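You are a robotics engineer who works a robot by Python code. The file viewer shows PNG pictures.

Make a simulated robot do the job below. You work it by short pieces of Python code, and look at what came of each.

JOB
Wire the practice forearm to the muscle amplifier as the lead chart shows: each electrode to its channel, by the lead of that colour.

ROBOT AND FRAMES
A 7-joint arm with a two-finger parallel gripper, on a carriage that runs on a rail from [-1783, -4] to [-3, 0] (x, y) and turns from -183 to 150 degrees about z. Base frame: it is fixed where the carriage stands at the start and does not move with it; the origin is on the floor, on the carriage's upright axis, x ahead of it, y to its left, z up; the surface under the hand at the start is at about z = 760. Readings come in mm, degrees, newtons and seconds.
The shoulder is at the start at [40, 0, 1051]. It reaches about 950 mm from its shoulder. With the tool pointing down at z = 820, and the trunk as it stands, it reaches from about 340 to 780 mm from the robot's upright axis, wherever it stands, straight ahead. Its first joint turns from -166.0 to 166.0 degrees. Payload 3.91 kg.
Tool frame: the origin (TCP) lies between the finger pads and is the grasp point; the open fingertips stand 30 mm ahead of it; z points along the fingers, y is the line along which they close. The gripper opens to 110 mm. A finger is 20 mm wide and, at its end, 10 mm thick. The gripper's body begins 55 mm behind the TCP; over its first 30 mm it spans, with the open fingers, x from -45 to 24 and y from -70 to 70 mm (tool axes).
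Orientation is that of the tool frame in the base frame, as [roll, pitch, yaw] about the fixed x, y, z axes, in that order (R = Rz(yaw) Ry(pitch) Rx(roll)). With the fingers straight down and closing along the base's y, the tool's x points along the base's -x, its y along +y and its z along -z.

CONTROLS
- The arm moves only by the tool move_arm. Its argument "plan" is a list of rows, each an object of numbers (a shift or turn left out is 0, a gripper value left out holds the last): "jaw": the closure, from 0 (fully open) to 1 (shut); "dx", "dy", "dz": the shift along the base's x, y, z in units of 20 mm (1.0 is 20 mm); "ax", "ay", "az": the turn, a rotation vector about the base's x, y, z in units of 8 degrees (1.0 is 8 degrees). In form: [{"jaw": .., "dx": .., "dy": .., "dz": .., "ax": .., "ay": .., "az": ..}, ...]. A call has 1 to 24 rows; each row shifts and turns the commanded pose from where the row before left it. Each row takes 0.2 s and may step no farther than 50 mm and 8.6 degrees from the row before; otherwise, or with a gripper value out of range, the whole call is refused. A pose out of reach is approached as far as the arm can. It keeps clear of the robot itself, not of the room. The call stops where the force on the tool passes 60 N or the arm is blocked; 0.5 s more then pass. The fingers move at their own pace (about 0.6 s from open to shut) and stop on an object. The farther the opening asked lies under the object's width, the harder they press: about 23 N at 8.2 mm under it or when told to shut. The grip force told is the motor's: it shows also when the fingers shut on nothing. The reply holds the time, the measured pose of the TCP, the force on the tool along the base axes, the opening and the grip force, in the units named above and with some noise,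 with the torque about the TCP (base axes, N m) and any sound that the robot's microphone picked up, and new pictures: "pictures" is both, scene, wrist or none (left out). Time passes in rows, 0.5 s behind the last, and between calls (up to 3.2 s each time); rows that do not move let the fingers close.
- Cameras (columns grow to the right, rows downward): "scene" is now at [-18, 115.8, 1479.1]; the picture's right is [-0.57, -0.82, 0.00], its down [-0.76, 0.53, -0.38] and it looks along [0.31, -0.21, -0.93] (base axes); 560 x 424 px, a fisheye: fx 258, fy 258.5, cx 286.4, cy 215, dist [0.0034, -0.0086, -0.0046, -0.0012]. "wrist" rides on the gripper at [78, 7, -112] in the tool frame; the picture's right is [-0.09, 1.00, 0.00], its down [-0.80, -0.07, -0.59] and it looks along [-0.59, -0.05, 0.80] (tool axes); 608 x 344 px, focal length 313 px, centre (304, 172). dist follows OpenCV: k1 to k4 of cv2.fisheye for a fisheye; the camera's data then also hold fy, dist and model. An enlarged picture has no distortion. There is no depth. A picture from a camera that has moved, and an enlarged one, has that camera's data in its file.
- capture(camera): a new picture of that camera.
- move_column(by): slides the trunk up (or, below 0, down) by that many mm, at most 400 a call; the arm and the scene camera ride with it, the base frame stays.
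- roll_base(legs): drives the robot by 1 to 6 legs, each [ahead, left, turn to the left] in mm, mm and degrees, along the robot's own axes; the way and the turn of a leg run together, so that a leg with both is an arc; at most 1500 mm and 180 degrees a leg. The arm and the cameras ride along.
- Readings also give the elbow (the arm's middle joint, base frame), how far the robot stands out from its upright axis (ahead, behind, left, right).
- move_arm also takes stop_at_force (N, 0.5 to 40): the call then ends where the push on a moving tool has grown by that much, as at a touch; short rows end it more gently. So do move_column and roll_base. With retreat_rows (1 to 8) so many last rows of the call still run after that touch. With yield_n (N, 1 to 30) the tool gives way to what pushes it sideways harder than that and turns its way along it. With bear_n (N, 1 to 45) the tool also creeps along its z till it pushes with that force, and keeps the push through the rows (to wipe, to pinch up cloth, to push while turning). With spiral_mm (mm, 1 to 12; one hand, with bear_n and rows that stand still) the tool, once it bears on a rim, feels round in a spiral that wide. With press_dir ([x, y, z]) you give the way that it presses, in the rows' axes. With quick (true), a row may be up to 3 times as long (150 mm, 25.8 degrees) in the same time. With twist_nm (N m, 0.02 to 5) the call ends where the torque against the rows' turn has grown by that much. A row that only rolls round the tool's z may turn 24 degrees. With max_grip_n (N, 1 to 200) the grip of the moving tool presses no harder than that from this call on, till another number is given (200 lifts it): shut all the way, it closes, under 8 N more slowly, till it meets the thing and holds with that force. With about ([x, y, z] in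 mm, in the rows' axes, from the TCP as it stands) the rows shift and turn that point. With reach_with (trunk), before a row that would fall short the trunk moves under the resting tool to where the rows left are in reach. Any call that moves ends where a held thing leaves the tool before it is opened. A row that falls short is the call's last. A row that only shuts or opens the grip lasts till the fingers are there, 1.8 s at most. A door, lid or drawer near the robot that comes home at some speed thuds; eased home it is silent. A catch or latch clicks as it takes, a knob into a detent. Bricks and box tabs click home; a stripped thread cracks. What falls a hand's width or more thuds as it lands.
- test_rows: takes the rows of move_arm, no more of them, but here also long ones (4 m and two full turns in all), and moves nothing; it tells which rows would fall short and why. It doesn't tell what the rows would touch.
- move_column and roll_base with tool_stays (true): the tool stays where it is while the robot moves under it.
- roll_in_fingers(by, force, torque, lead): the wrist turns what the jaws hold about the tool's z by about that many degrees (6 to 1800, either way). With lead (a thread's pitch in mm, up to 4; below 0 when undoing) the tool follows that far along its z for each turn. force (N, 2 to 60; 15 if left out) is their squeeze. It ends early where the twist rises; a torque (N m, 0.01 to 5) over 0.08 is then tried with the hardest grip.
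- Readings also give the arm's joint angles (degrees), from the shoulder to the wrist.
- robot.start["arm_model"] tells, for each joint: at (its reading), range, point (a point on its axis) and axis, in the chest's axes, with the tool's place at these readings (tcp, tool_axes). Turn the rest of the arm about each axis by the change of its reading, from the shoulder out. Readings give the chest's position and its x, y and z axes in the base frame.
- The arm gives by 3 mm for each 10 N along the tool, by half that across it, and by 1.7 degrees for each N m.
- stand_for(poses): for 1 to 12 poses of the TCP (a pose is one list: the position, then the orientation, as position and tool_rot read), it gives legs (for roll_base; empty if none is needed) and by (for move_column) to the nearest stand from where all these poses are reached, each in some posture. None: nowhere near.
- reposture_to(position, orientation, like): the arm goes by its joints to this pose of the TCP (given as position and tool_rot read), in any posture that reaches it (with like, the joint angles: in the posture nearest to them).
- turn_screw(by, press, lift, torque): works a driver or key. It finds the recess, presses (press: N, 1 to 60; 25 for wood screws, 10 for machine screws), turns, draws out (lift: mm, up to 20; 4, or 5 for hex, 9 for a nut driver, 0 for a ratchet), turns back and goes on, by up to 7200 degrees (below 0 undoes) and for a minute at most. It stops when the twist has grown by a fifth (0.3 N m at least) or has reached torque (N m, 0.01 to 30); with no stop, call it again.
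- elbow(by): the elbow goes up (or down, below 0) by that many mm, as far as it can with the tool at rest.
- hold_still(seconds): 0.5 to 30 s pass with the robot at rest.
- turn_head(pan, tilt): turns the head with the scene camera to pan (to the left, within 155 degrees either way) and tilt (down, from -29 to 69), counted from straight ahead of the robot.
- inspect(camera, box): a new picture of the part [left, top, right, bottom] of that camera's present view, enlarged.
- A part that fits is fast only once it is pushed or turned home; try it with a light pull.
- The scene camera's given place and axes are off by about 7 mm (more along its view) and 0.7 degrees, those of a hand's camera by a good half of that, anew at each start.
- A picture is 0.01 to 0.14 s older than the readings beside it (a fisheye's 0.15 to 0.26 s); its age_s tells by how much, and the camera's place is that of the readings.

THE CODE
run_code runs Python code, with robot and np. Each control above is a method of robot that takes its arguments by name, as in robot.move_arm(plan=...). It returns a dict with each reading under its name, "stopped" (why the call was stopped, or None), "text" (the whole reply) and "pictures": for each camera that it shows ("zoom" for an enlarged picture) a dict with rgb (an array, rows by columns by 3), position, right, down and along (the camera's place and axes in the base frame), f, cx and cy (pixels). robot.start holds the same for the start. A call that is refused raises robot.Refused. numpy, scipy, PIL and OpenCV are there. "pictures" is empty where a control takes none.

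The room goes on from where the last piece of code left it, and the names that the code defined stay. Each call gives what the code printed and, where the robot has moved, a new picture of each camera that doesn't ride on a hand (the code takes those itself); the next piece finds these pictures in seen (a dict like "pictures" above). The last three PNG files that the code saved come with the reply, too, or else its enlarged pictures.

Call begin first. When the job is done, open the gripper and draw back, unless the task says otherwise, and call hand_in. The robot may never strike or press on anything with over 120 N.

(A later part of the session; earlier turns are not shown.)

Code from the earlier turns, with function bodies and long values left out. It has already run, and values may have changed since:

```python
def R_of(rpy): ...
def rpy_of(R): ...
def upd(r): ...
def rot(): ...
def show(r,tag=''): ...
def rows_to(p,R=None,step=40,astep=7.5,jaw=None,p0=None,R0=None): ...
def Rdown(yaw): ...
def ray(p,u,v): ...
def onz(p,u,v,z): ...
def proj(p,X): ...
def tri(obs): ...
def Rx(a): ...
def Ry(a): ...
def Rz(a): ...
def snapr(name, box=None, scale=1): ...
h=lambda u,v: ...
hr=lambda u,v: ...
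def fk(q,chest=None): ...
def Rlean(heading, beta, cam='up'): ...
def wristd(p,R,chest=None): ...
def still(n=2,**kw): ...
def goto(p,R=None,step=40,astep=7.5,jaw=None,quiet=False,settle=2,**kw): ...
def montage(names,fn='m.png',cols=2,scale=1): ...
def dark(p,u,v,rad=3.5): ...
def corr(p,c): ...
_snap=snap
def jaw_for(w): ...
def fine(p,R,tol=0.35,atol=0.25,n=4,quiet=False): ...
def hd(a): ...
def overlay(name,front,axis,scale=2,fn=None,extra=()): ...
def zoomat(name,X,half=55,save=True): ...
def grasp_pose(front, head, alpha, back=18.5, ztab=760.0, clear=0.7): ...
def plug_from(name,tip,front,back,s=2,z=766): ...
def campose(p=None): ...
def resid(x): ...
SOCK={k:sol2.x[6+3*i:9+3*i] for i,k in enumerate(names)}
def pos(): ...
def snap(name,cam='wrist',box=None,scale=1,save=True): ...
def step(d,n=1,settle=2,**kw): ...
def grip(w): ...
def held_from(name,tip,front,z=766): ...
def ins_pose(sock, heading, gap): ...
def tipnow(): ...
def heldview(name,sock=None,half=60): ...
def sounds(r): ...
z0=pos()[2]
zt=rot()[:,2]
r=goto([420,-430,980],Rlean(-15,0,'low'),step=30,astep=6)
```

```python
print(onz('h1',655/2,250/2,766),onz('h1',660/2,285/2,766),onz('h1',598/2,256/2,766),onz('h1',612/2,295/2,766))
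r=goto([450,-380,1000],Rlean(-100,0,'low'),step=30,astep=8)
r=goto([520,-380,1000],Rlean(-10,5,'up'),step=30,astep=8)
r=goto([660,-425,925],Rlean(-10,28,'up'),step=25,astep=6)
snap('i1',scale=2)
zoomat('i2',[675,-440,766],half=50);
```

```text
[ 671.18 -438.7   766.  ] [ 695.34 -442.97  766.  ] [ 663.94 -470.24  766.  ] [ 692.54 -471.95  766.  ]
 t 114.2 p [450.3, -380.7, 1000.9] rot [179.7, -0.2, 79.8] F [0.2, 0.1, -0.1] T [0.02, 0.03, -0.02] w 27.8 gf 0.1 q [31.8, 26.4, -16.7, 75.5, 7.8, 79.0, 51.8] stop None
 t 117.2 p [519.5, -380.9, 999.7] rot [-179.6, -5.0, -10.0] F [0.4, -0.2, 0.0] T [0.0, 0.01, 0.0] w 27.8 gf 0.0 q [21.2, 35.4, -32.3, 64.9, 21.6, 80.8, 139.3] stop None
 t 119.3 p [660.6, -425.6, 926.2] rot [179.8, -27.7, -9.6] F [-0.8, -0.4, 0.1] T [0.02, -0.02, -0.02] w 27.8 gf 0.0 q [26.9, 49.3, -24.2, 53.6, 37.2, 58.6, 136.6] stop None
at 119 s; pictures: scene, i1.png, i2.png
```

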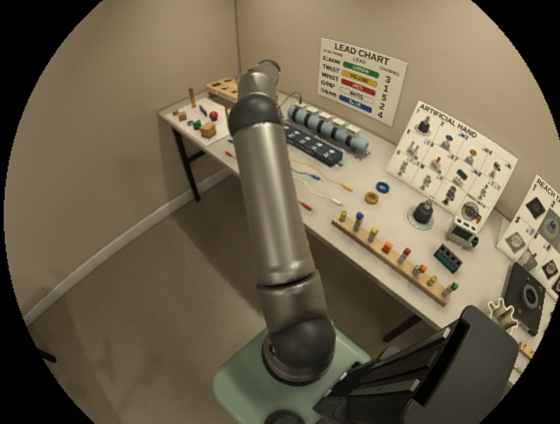

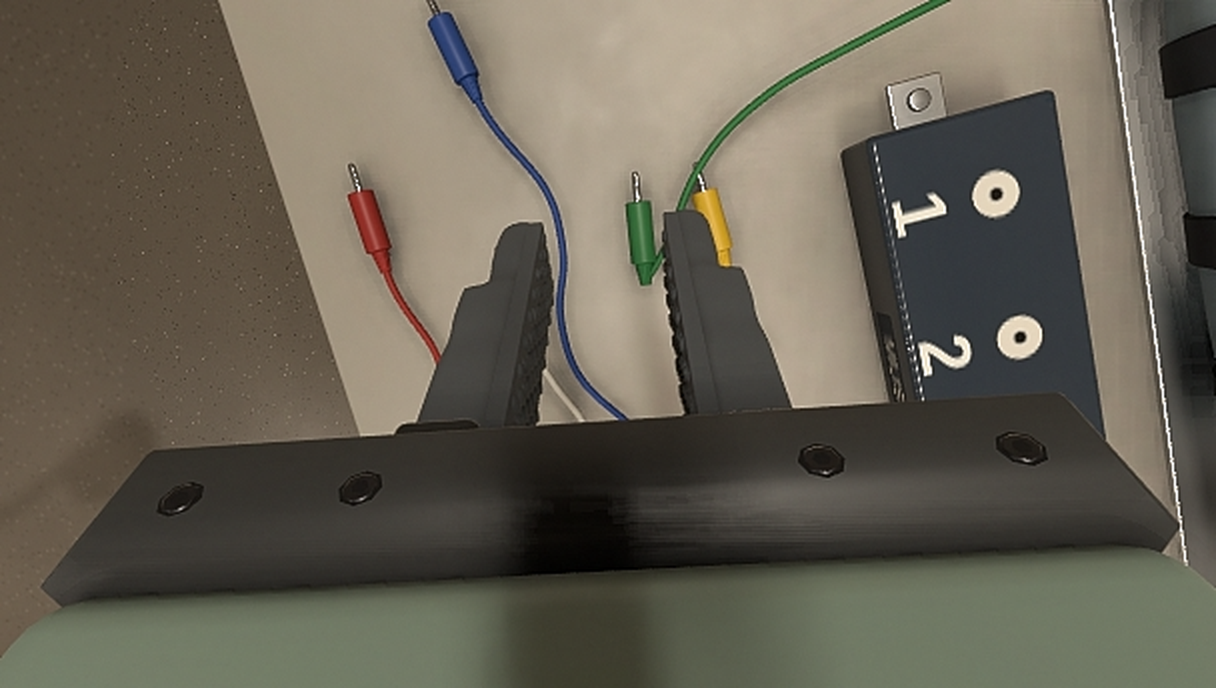

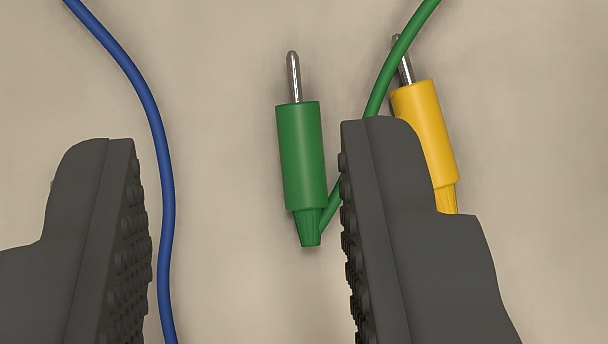

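```python
r=goto([690,-370,915],Rlean(-10,35,'up'),step=25,astep=6,jaw=0.0)
snap('i3',scale=2)
zoomat('i4',[680,-455,766],half=50);
```

```text
t 120.7 p [689.3, -371.9, 913.2] rot [-179.8, -35.2, -10.4] F [0.3, 0.7, 0.7] T [0.0, 0.04, 0.04] w 109.8 gf 0.0 q [21.8, 44.2, -21.1, 67.0, 41.6, 43.7, 133.5] stop None
at 121 s; pictures: scene, i3.png, i4.png
```

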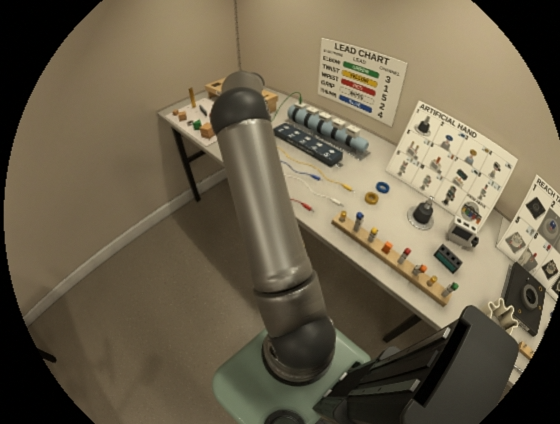

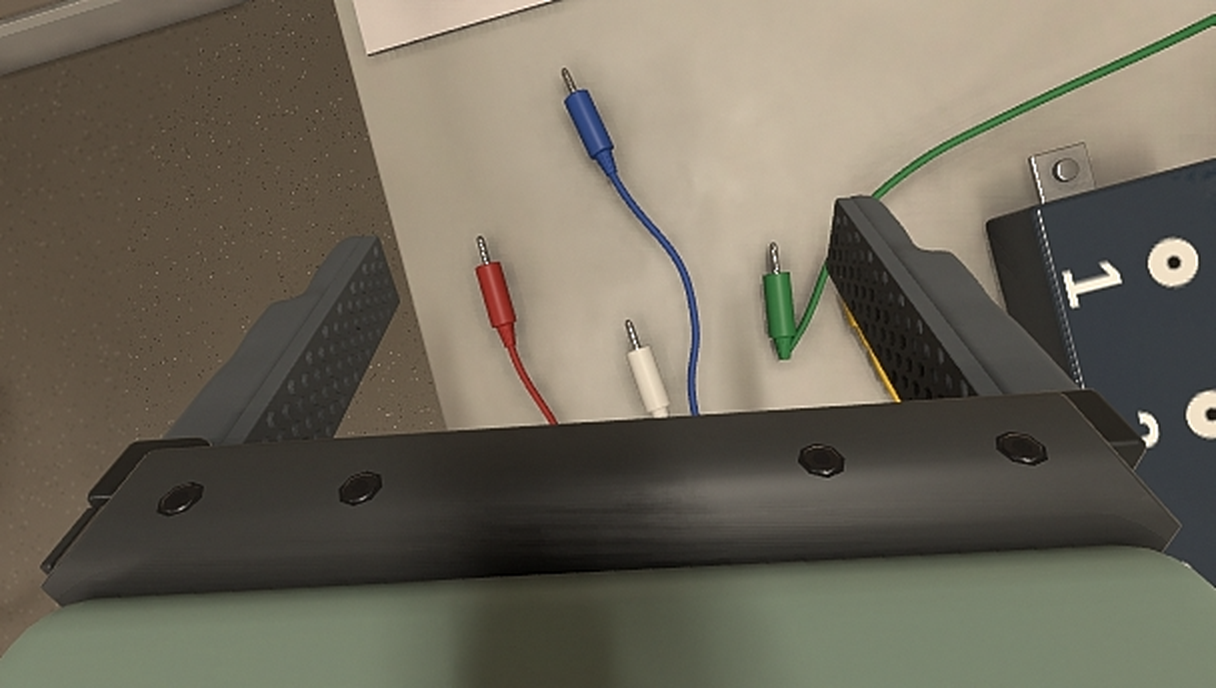

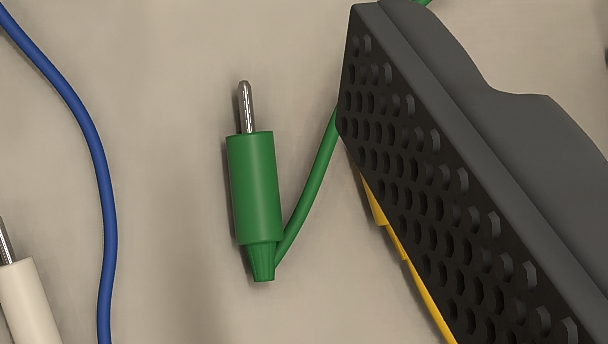

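```python
def curve3d(nA,ptsA,nB,ptsB):
    B=np.array(ptsB,float); dense=np.concatenate([np.linspace(B[i],B[i+1],30) for i in range(len(B)-1)])
    for u,v in ptsA:
        best=min((tri([(nA,u,v),(nB,*b)]) for b in dense),key=lambda t:t[1][0])
        print(best)
curve3d('i2',[(324,225),(340,190),(372,110),(385,75),(405,38),(430,5)],'i4',[(276,262),(296,220),(316,172),(335,118),(350,75)])
curve3d('i1',[h(700,165),h(740,118),h(790,80),h(860,42)],'i3',[h(828,265),h(875,196),h(930,153),h(1000,118),h(1100,70),h(1215,18)])
print(tri([('i2',292,51),('i4',244,80)]),tri([('i2',310,246),('i4',264,281)]))
front,head=plug_from('i2',(292,51),(297,102),(306,208),s=1)
front,head=plug_from('i4',(244,80),(249.5,133),(261,242),s=1)
plug_from('i2',(396,33),(411,84),(437,186),s=1)
```

```text
(array([ 660.7 , -441.54,  767.75]), [0.08, 0.08])
(array([ 668.7 , -447.88,  768.34]), [0.05, 0.05])
(array([ 687.05, -461.05,  767.81]), [0.09, 0.09])
(array([ 694.94, -466.6 ,  766.26]), [0.07, 0.07])
(array([ 703.39, -475.41,  754.01]), [0.75, 0.75])
(array([ 709.45, -487.22,  724.09]), [5.29, 5.29])
(array([ 701.02, -471.32,  781.85]), [0.13, 0.13])
(array([ 717.19, -494.3 ,  771.14]), [0.12, 0.12])
(array([ 727.63, -519.13,  769.74]), [0.08, 0.08])
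(array([ 733.59, -548.34,  777.09]), [0.04, 0.04])
(array([ 707.11, -444.18,  769.  ]), [0.2, 0.2]) (array([ 656.26, -436.51,  769.49]), [0.09, 0.09])
front [ 694.07 -442.35  766.  ] head -8.7 pin 13.3 body 28.2
front [ 693.97 -442.97  766.  ] head -8.1 pin 13.7 body 28.3
front [ 691.03 -472.77  766.  ] head 2.1 pin 13.8 body 27.9
at 121 s; pictures: none, as the robot has not moved
```

```python
front=np.array([694.0,-442.6,766]); head=-8.4
pg,Rg=grasp_pose(front,head,30,back=19.5); print(pg,wristd(pg,Rg))
fw=20*hd(head)
r=goto(pg+fw+[0,0,32],Rg,step=20,jaw=jaw_for(17))
zoomat('i5',front-8*hd(head),save=False,half=50); overlay('i5',front,hd(head));
```

```text
[ 665.41 -438.38  791.68] 675.7921910557187
 t 122.4 p [684.9, -441.7, 823.4] rot [179.7, -30.1, -8.3] F [0.5, 0.4, 0.4] T [-0.01, -0.02, 0.02] w 16.6 gf 0.0 q [29.5, 58.2, -20.0, 52.9, 41.5, 49.3, 130.1] stop None
at 122 s; pictures: scene, i5.png
```

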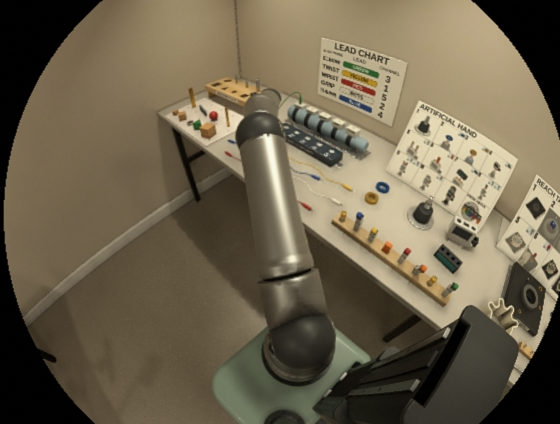

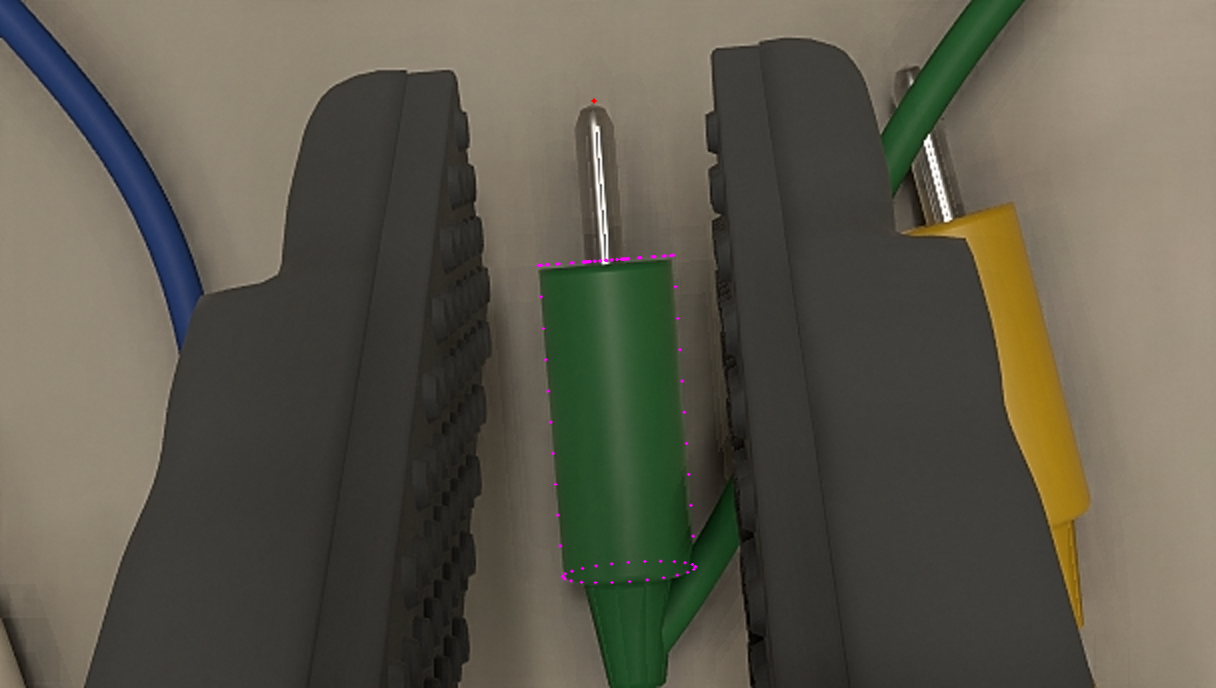

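```python
r=goto(pg+fw+[0,0,12],Rg,step=10)
snap('i6',box=[204,60,404,173],save=False)
r=goto(pg+fw+[0,0,4],Rg,step=3,stop_at_force=3.5)
r=upd(robot.move_arm(plan=[{'dz':-0.04}]*10,stop_at_force=2.8)); show(r); print(pos()-pg-fw)
snap('i7',box=[204,60,404,173],save=False)
montage(['i6','i7'],cols=1,scale=1.5)
```

```text
t 123.4 p [685.7, -439.1, 803.4] rot [179.7, -30.1, -8.3] F [-0.5, 0.3, 0.6] T [-0.02, 0.04, -0.02] w 16.6 gf 0.0 q [29.6, 59.2, -19.2, 54.2, 42.2, 47.0, 128.7] stop None
 t 124.6 p [684.5, -441.0, 795.3] rot [-179.4, -29.9, -8.7] F [0.5, 0.4, 0.2] T [0.01, -0.01, 0.02] w 16.6 gf 0.1 q [30.0, 60.1, -18.8, 53.7, 42.6, 47.2, 128.6] stop None
 t 126.9 p [685.2, -440.9, 791.3] rot [-179.4, -29.9, -8.7] F [0.4, -0.9, -0.8] T [0.02, 0.0, 0.0] w 16.6 gf 0.1 q [30.0, 60.3, -18.6, 53.8, 42.7, 46.8, 128.4] stop stopped in row 9: the force on the tool changed by as much as was asked; the commanded pose now lies on the row's line, as far along as the tool got
[0.57 0.98 0.  ]
at 127 s; pictures: scene, m.png
```

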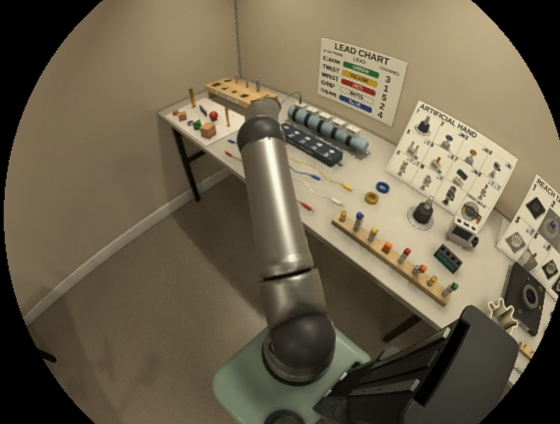

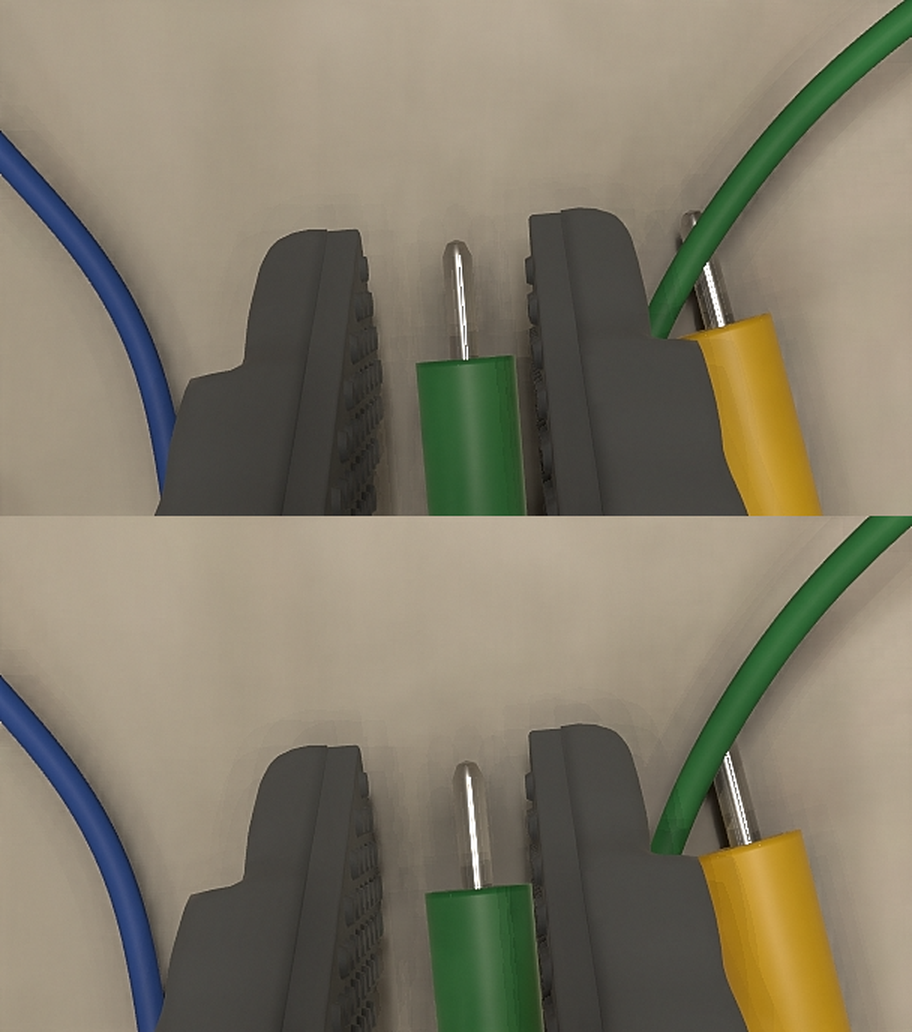

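```python
r=step(1.2*rot()[:,1]+[0,0,0.5]); 
r=step(-10*hd(head),5); show(r)
snap('i8',box=[204,60,404,173],save=False)
r=step(-10.3*hd(head),5); show(r); print(pos()-pg)
snap('i9',box=[204,60,404,173],save=False)
montage(['i8','i9'],cols=1,scale=1.5)
```

```text
t 129.1 p [674.6, -440.4, 790.4] rot [-179.4, -29.9, -8.7] F [0.3, 0.1, -0.4] T [-0.02, -0.01, -0.01] w 16.6 gf 0.1 q [30.3, 58.7, -18.1, 57.1, 43.1, 45.6, 126.5] stop None
 t 130.6 p [664.6, -439.2, 791.0] rot [-179.4, -29.9, -8.7] F [0.5, -0.4, 0.0] T [0.01, 0.01, -0.02] w 16.6 gf 0.0 q [30.5, 56.9, -17.6, 60.5, 43.6, 44.3, 124.8] stop None
[-0.07 -0.3  -0.19]
at 131 s; pictures: scene, m.png
```

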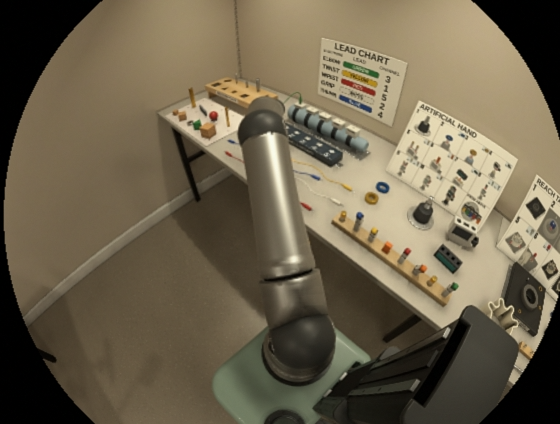

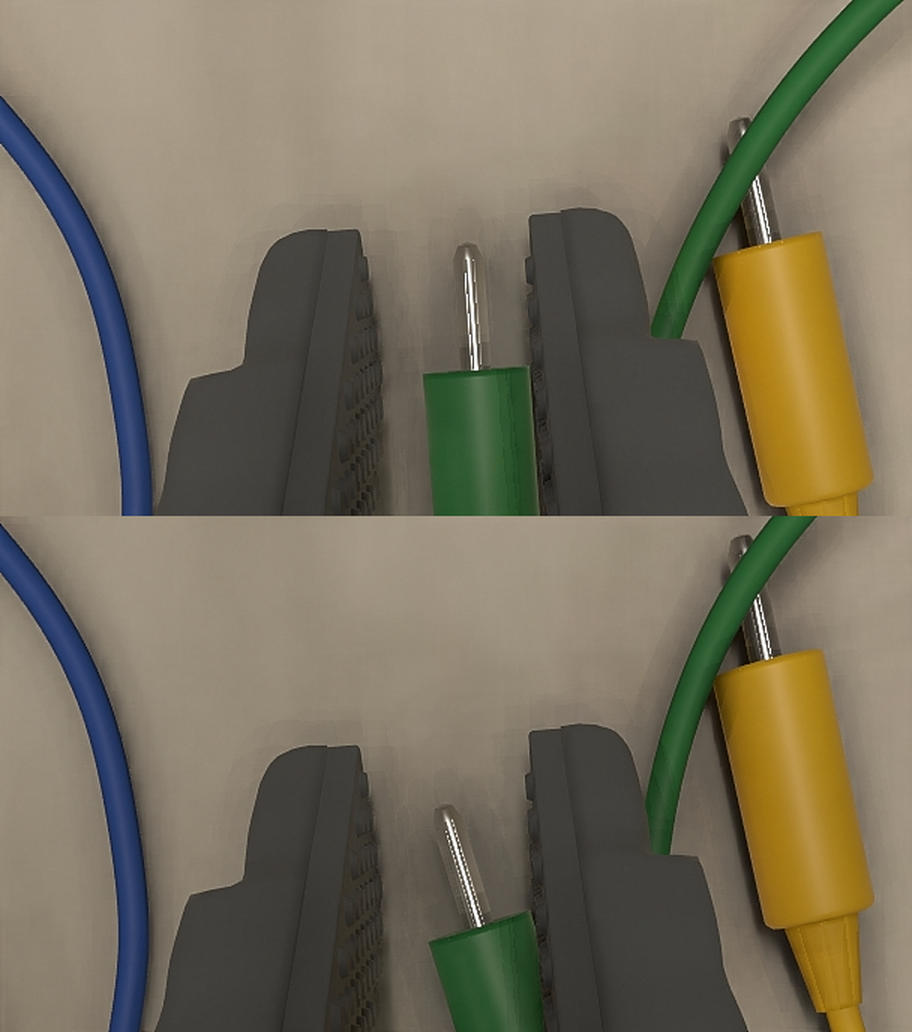

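```python
r=step(4*hd(head),2)
r=step([0,0,25],5)
r=goto(pg+[-12,8,55],Rg,step=15,jaw=jaw_for(70))
snap('j1',scale=2)
zoomat('j2',[660,-440,766],half=55);
```

```text
t 134.3 p [652.2, -431.1, 844.8] rot [-179.8, -29.7, -8.5] F [0.7, 0.2, -0.4] T [0.0, 0.02, 0.03] w 69.7 gf 0.1 q [29.1, 50.9, -19.5, 63.3, 41.7, 47.4, 126.6] stop None
at 134 s; pictures: scene, j1.png, j2.png
```

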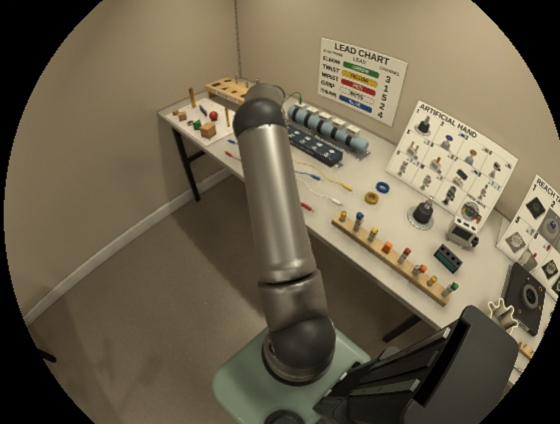

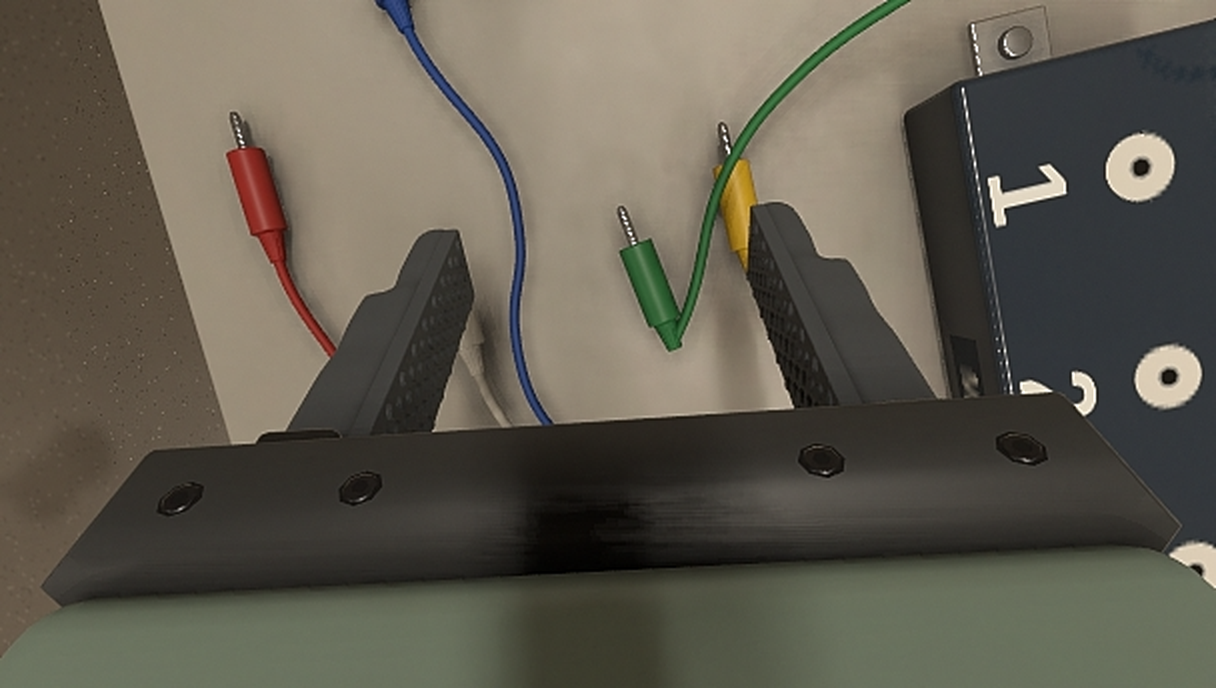

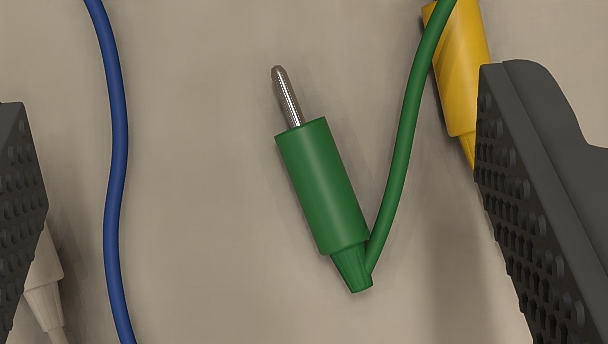

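```python
front,head=plug_from('j2',(277,66),(301,127),(344,244),s=1)
for uv in [(372,255),(388,205),(402,155),(411,105),(425,55)]:
    c=onz('j2',*uv,763)-front; print('cable along,lat',round(c@hd(head),1),round(c@hd(head-90),1))
pg,Rg=grasp_pose(front,head,30,back=9); pg=pg+0.5*hd(head+90); print(pg,wristd(pg,Rg))
r=goto(pg+[0,0,14],Rg,step=10,jaw=jaw_for(16))
snap('j3',box=[204,60,404,173],save=False); overlay('j3',front,hd(head));
```

```text
front [ 670.07 -440.73  766.  ] head 8.4 pin 14.0 body 27.1
cable along,lat -31.9 4.8
cable along,lat -22.7 11.9
cable along,lat -13.6 18.5
cable along,lat -4.1 24.1
cable along,lat 4.8 30.5
[ 651.8  -442.92  791.68] 687.7382542886245
 t 135.8 p [650.4, -442.3, 804.9] rot [180.0, -30.2, 8.3] F [-0.6, 0.1, 0.3] T [-0.01, 0.01, 0.04] w 16.3 gf 0.0 q [36.3, 57.3, -12.4, 56.3, 42.4, 53.5, 108.5] stop None
at 136 s; pictures: scene, j3.png
```

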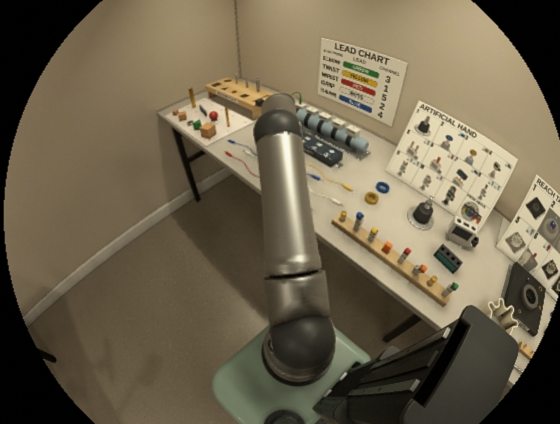

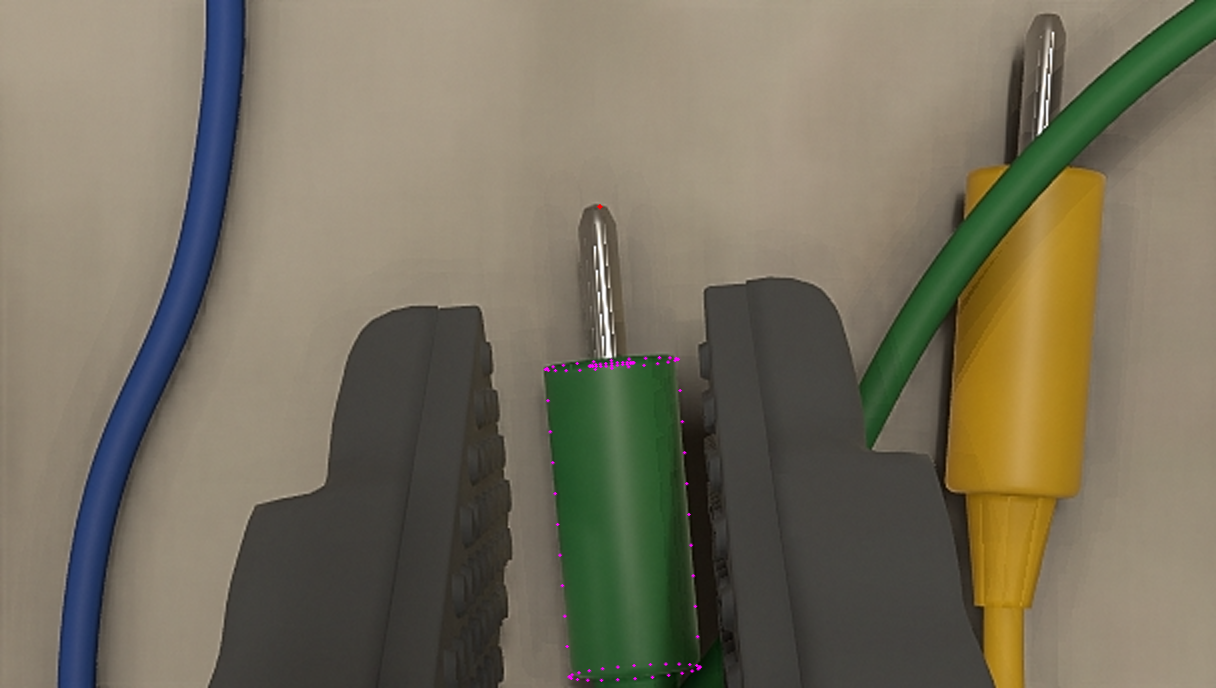

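```python
def touch_down(zexp,lift=0.5):
    d=pos()[2]-(zexp+3.0)
    if d>0.5: r=step([0,0,-d],int(np.ceil(d/3)),settle=1,stop_at_force=4)
    for k in range(3):
        r=upd(robot.move_arm(plan=[{'dz':-0.04}]*10,stop_at_force=2.8))
        if r['stopped'] and pos()[2]<zexp+1.5: break
    print('touch at',round(pos()[2]-zexp,1),'from expected; F',r['ft_force'],bool(r['stopped']))
    r=step([0,0,lift],1,settle=1)
r=step(1.0*hd(head),1)
touch_down(pg[2]-0.5)
GB=[204,40,404,153]
snap('j4',box=GB,save=False)
grip(0)
snap('j5',box=GB,save=False)
r=step([0,0,25],5); show(r)
snap('j6',box=GB,save=False); snap('j7',save=False)
montage(['j4','j5','j6','j7'])
```

```text
touch at -0.5 from expected; F [-0.1, -0.3, 0.6] True
grip t 141.4 p [653.0, -443.7, 789.7] rot [180.0, -30.2, 8.8] F [1.0, -0.3, -0.2] T [-0.02, 0.03, 0.01] w 10.8 gf 22.8 q [36.5, 58.6, -11.9, 56.1, 42.7, 52.7, 107.5] stop None
 t 142.9 p [651.1, -442.2, 815.5] rot [179.9, -30.2, 8.8] F [0.2, -0.6, -0.3] T [-0.02, 0.0, 0.01] w 10.8 gf 23.3 q [36.3, 57.0, -12.6, 55.0, 41.9, 55.1, 109.2] stop None
at 143 s; pictures: scene, m.png
```

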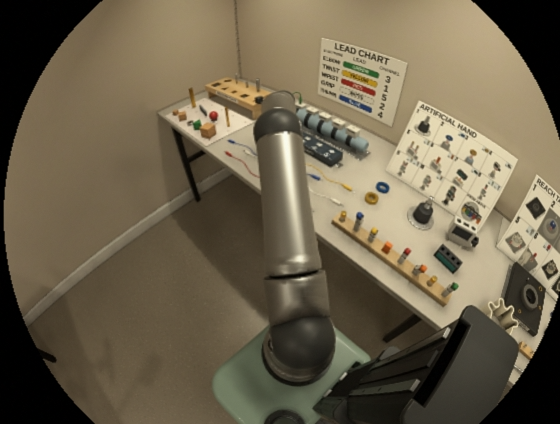

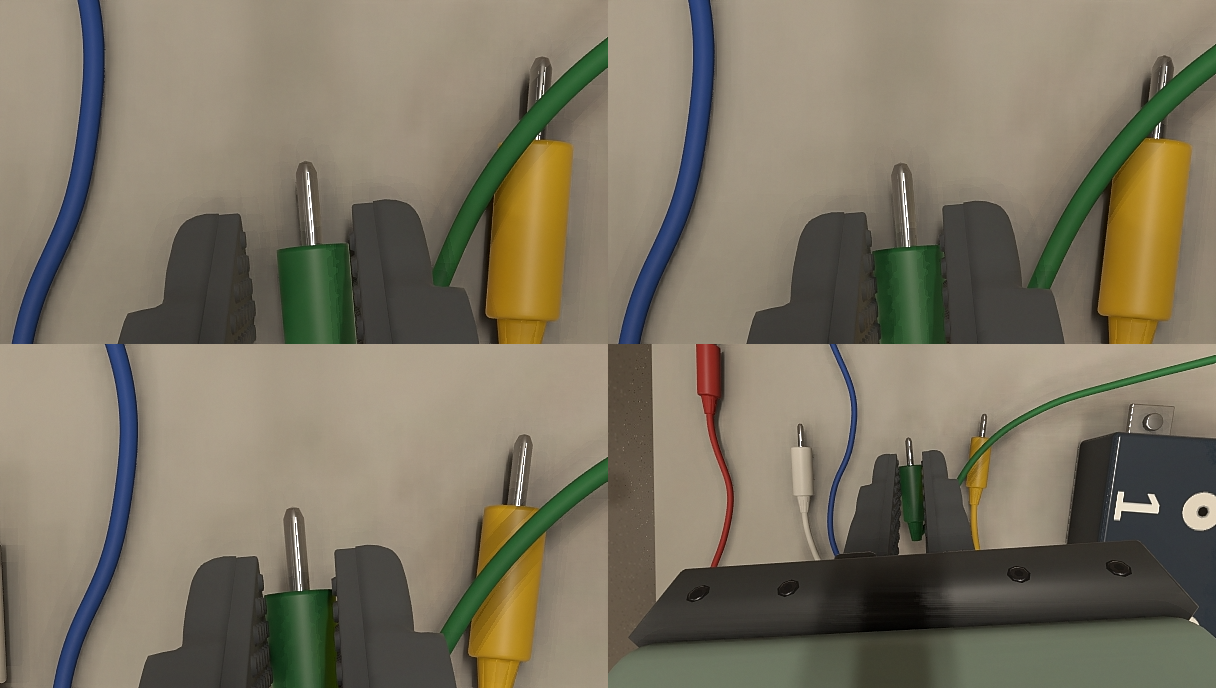

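```python
HELD=held_from('j5',(901-608,163),(905.5-608,248)); HELD['tip'][1]=0; HELD['front'][1]=0
r=goto([630,-440,880],Rlean(10,25,'up'),step=15,astep=5)
r=goto([540,-440,950],Rlean(60,0,'up'),step=15,astep=5)
snap('k1',save=False)
r=goto([500,-490,980],Rlean(-80,30,'low'),step=15,astep=5)
snap('k2',save=False)
montage(['k1','k2'],cols=1,scale=1.7)
def sview(name,X=(560,-580,820),hw=75,hh=60,scale=1.6):
    p0=_snap('s0',cam='scene',save=False); u=proj(p0,X)
    return snap(name,cam='scene',box=[u[0]-hw,max(0,u[1]-hh),u[0]+hw,max(0,u[1]-hh)+2*hh],scale=scale)
sview('s1');
```

```text
tip in tool [14.6   0.38 37.04] front [ 2.7   0.07 30.08] axis [0.86 0.   0.5 ] seen axis [0.86 0.02 0.5 ]
 t 144.6 p [630.7, -440.6, 879.9] rot [179.7, -24.9, 9.7] F [0.3, 0.2, 0.2] T [0.01, 0.0, 0.02] w 10.8 gf 23.2 q [34.7, 52.3, -16.6, 53.0, 36.7, 64.1, 114.1] stop None
 t 147.5 p [540.6, -440.3, 950.0] rot [-179.6, 0.0, 60.3] F [-0.5, -0.3, -0.6] T [-0.01, -0.01, 0.0] w 10.8 gf 23.2 q [33.9, 48.5, -18.4, 46.2, 13.7, 87.2, 72.6] stop None
 t 150.1 p [500.1, -489.1, 979.9] rot [179.9, 29.9, 99.8] F [0.1, 0.5, 0.6] T [0.03, 0.01, 0.03] w 10.8 gf 22.8 q [27.9, 32.9, -21.5, 73.8, -7.2, 50.7, 39.8] stop None
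at 150 s; pictures: scene, m.png, s1.png
```

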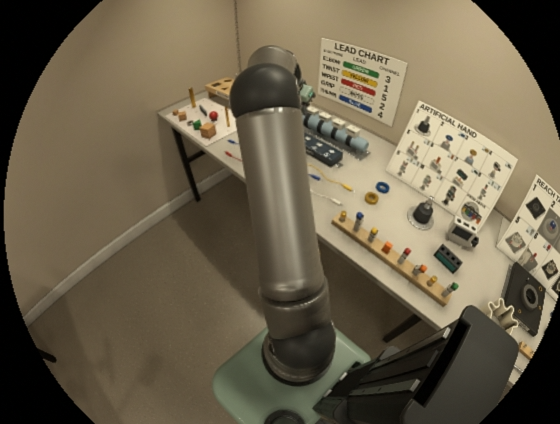

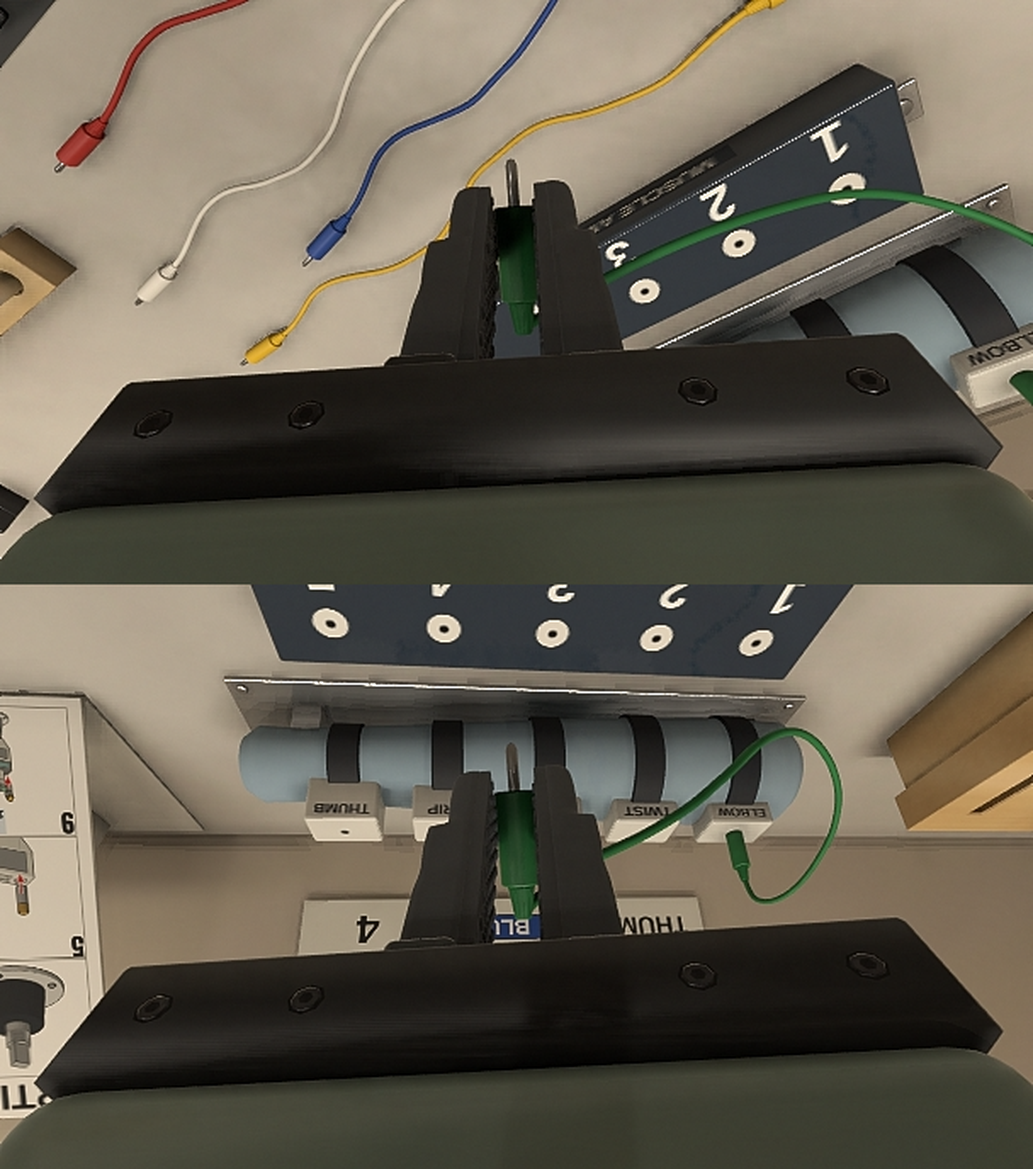

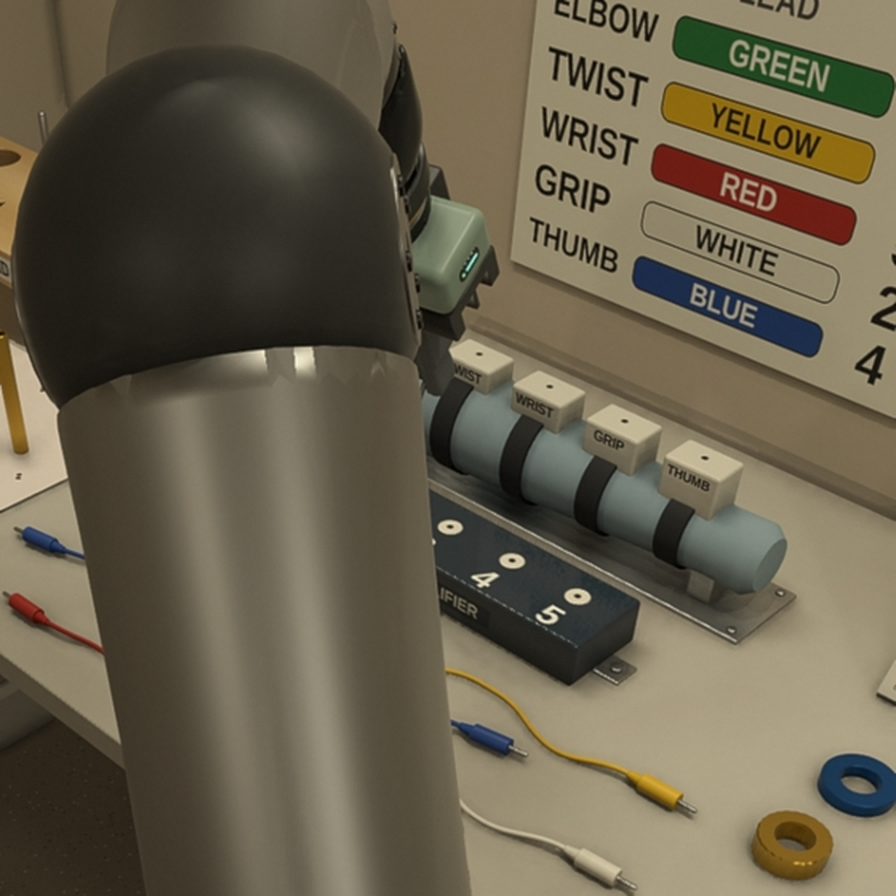

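```python
pi_,Ri=ins_pose('3',-80,4); print(pi_,wristd(pi_,Ri))
r=goto(pi_+[15,-45,110],Ri,step=15,astep=5)
r=goto(pi_+[15,-40,45],Ri,step=8)
snap('k3',save=False)
r=goto(pi_+[0,0,15],Ri,step=8)
snap('k4',save=False)
montage(['k3','k4'],cols=1,scale=1.7)
sview('s1');
```

```text
[ 534.53 -555.47  832.8 ] 600.5646039700044
 t 152.5 p [548.4, -602.2, 942.2] rot [179.9, 59.3, 99.9] F [0.7, 0.1, -1.4] T [-0.03, -0.01, 0.02] w 10.8 gf 22.9 q [20.3, 51.1, -41.0, 68.4, -19.1, 21.8, 59.9] stop None
 t 154.9 p [551.1, -596.1, 877.4] rot [-179.8, 59.9, 100.2] F [0.4, -0.1, 0.0] T [-0.01, 0.0, 0.01] w 10.8 gf 23.0 q [16.7, 57.3, -46.1, 72.3, -18.3, 15.2, 66.2] stop None
 t 156.8 p [534.0, -555.4, 846.6] rot [-179.9, 59.9, 100.2] F [-0.2, 0.3, -0.1] T [-0.01, 0.0, 0.02] w 10.8 gf 23.2 q [8.0, 58.6, -53.0, 83.8, -17.1, 8.4, 71.2] stop None
at 157 s; pictures: scene, m.png, s1.png
```

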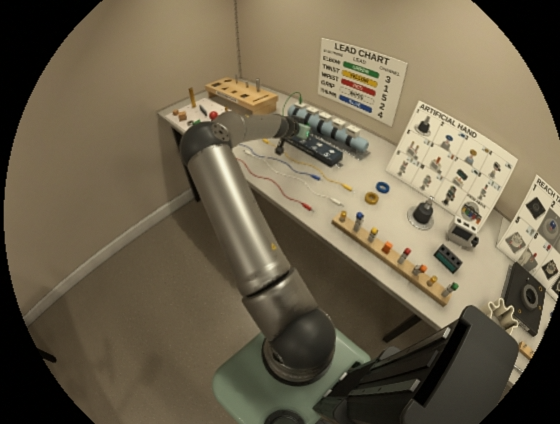

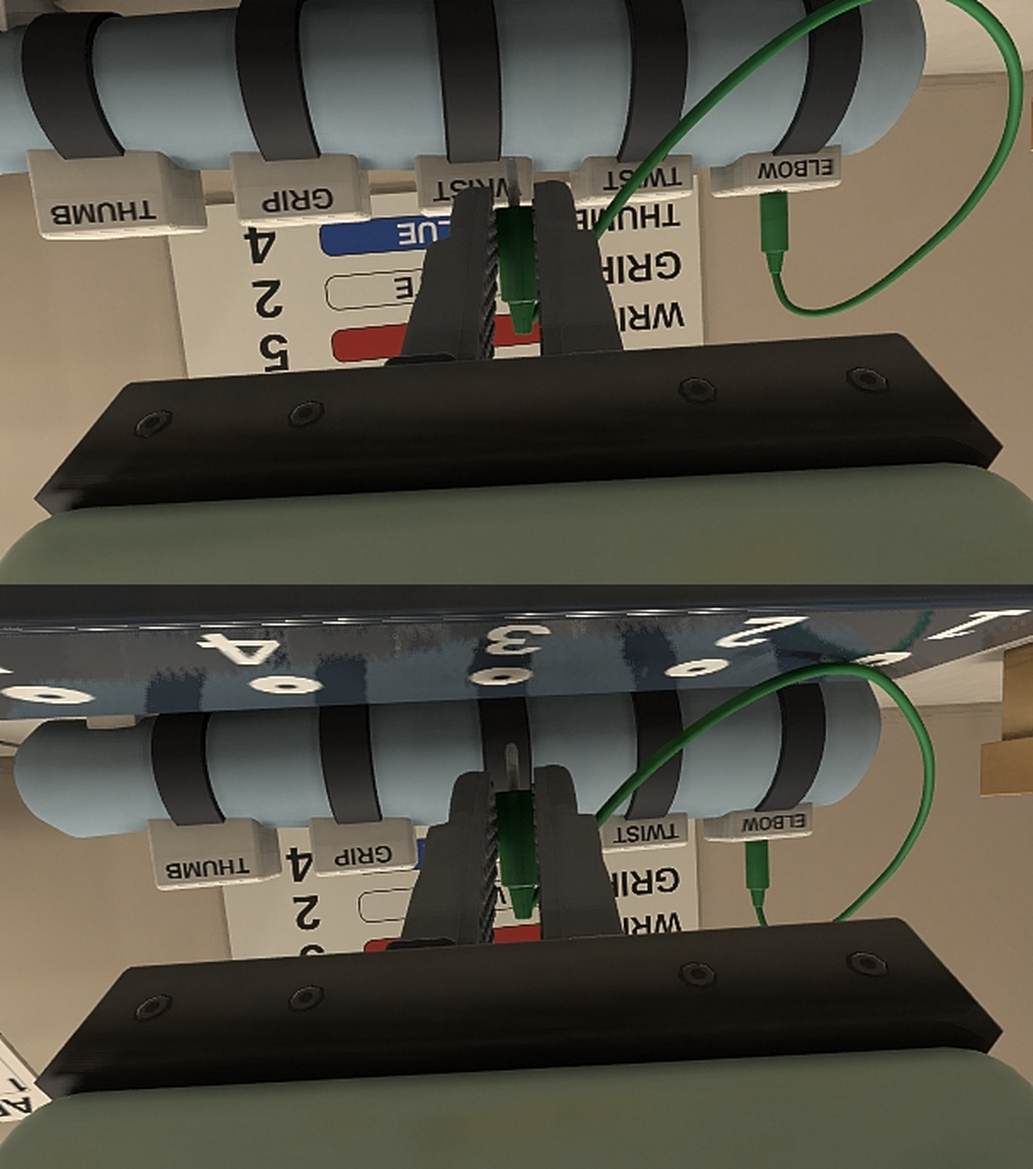

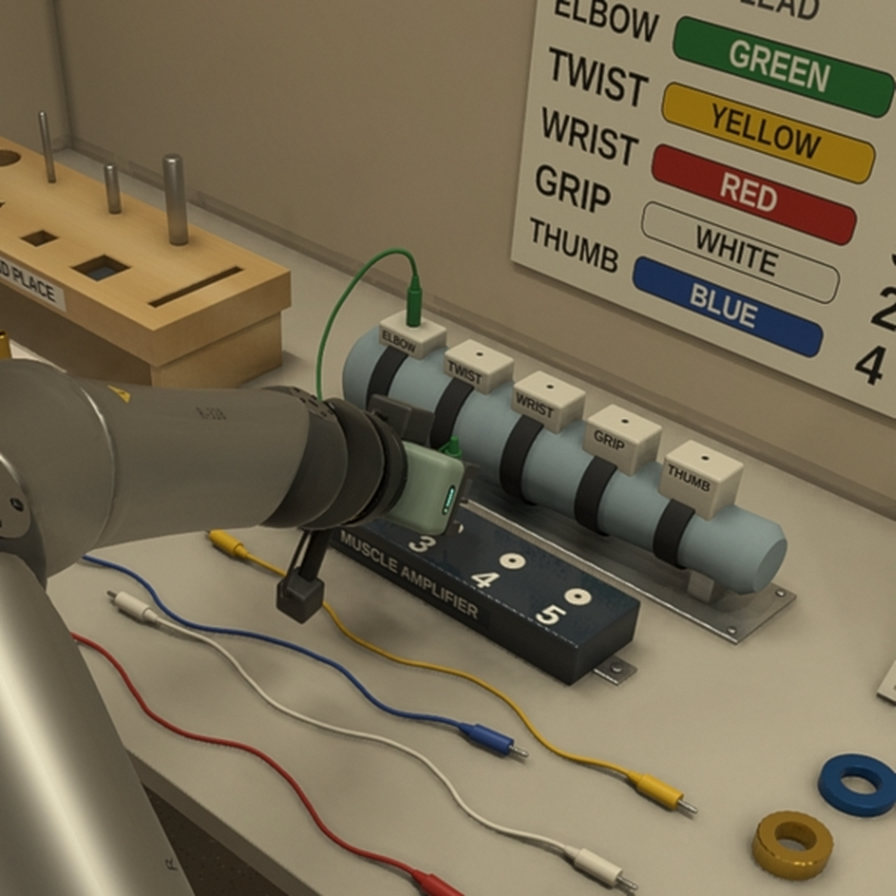

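```python
r=goto(pi_-0.8*Ri[:,1],Ri,step=4); print(tipnow()-SOCK['3'])
heldview('k5','3',half=40);
```

```text
t 158.1 p [534.0, -555.3, 833.2] rot [179.3, 59.8, 99.5] F [0.2, 0.1, -0.8] T [-0.01, 0.03, 0.01] w 10.8 gf 23.1 q [8.0, 59.7, -53.0, 84.3, -16.5, 7.2, 71.9] stop None
[-0.53  0.32  4.91]
at 158 s; pictures: scene, k5.png
```

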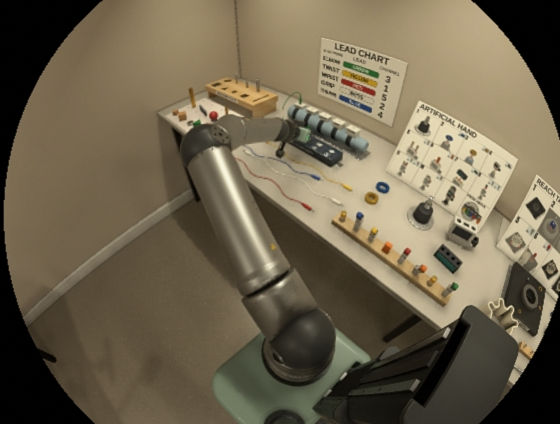

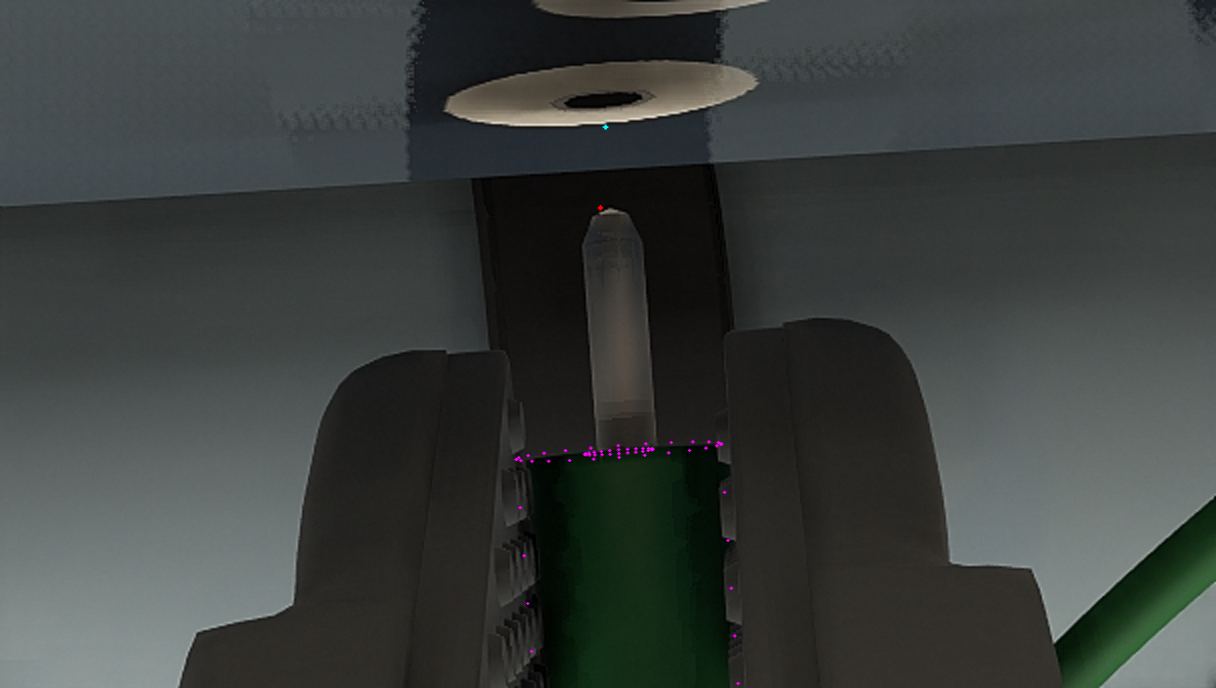

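```python
r=upd(robot.move_arm(plan=[{'dz':-0.04}]*14,stop_at_force=3.5)); show(r); print(tipnow()-SOCK['3'])
heldview('k6','3',half=40);
```

```text
t 161.1 p [533.4, -556.1, 826.5] rot [179.6, 60.0, 99.7] F [-0.1, -0.9, 1.4] T [-0.03, 0.02, 0.02] w 10.8 gf 22.8 q [7.8, 61.0, -53.5, 84.2, -16.0, 6.7, 72.4] stop stopped in row 13: the force on the tool changed by as much as was asked; the commanded pose now lies on the row's line, as far along as the tool got
[-0.71 -0.51 -2.43]
at 161 s; pictures: scene, k6.png
```

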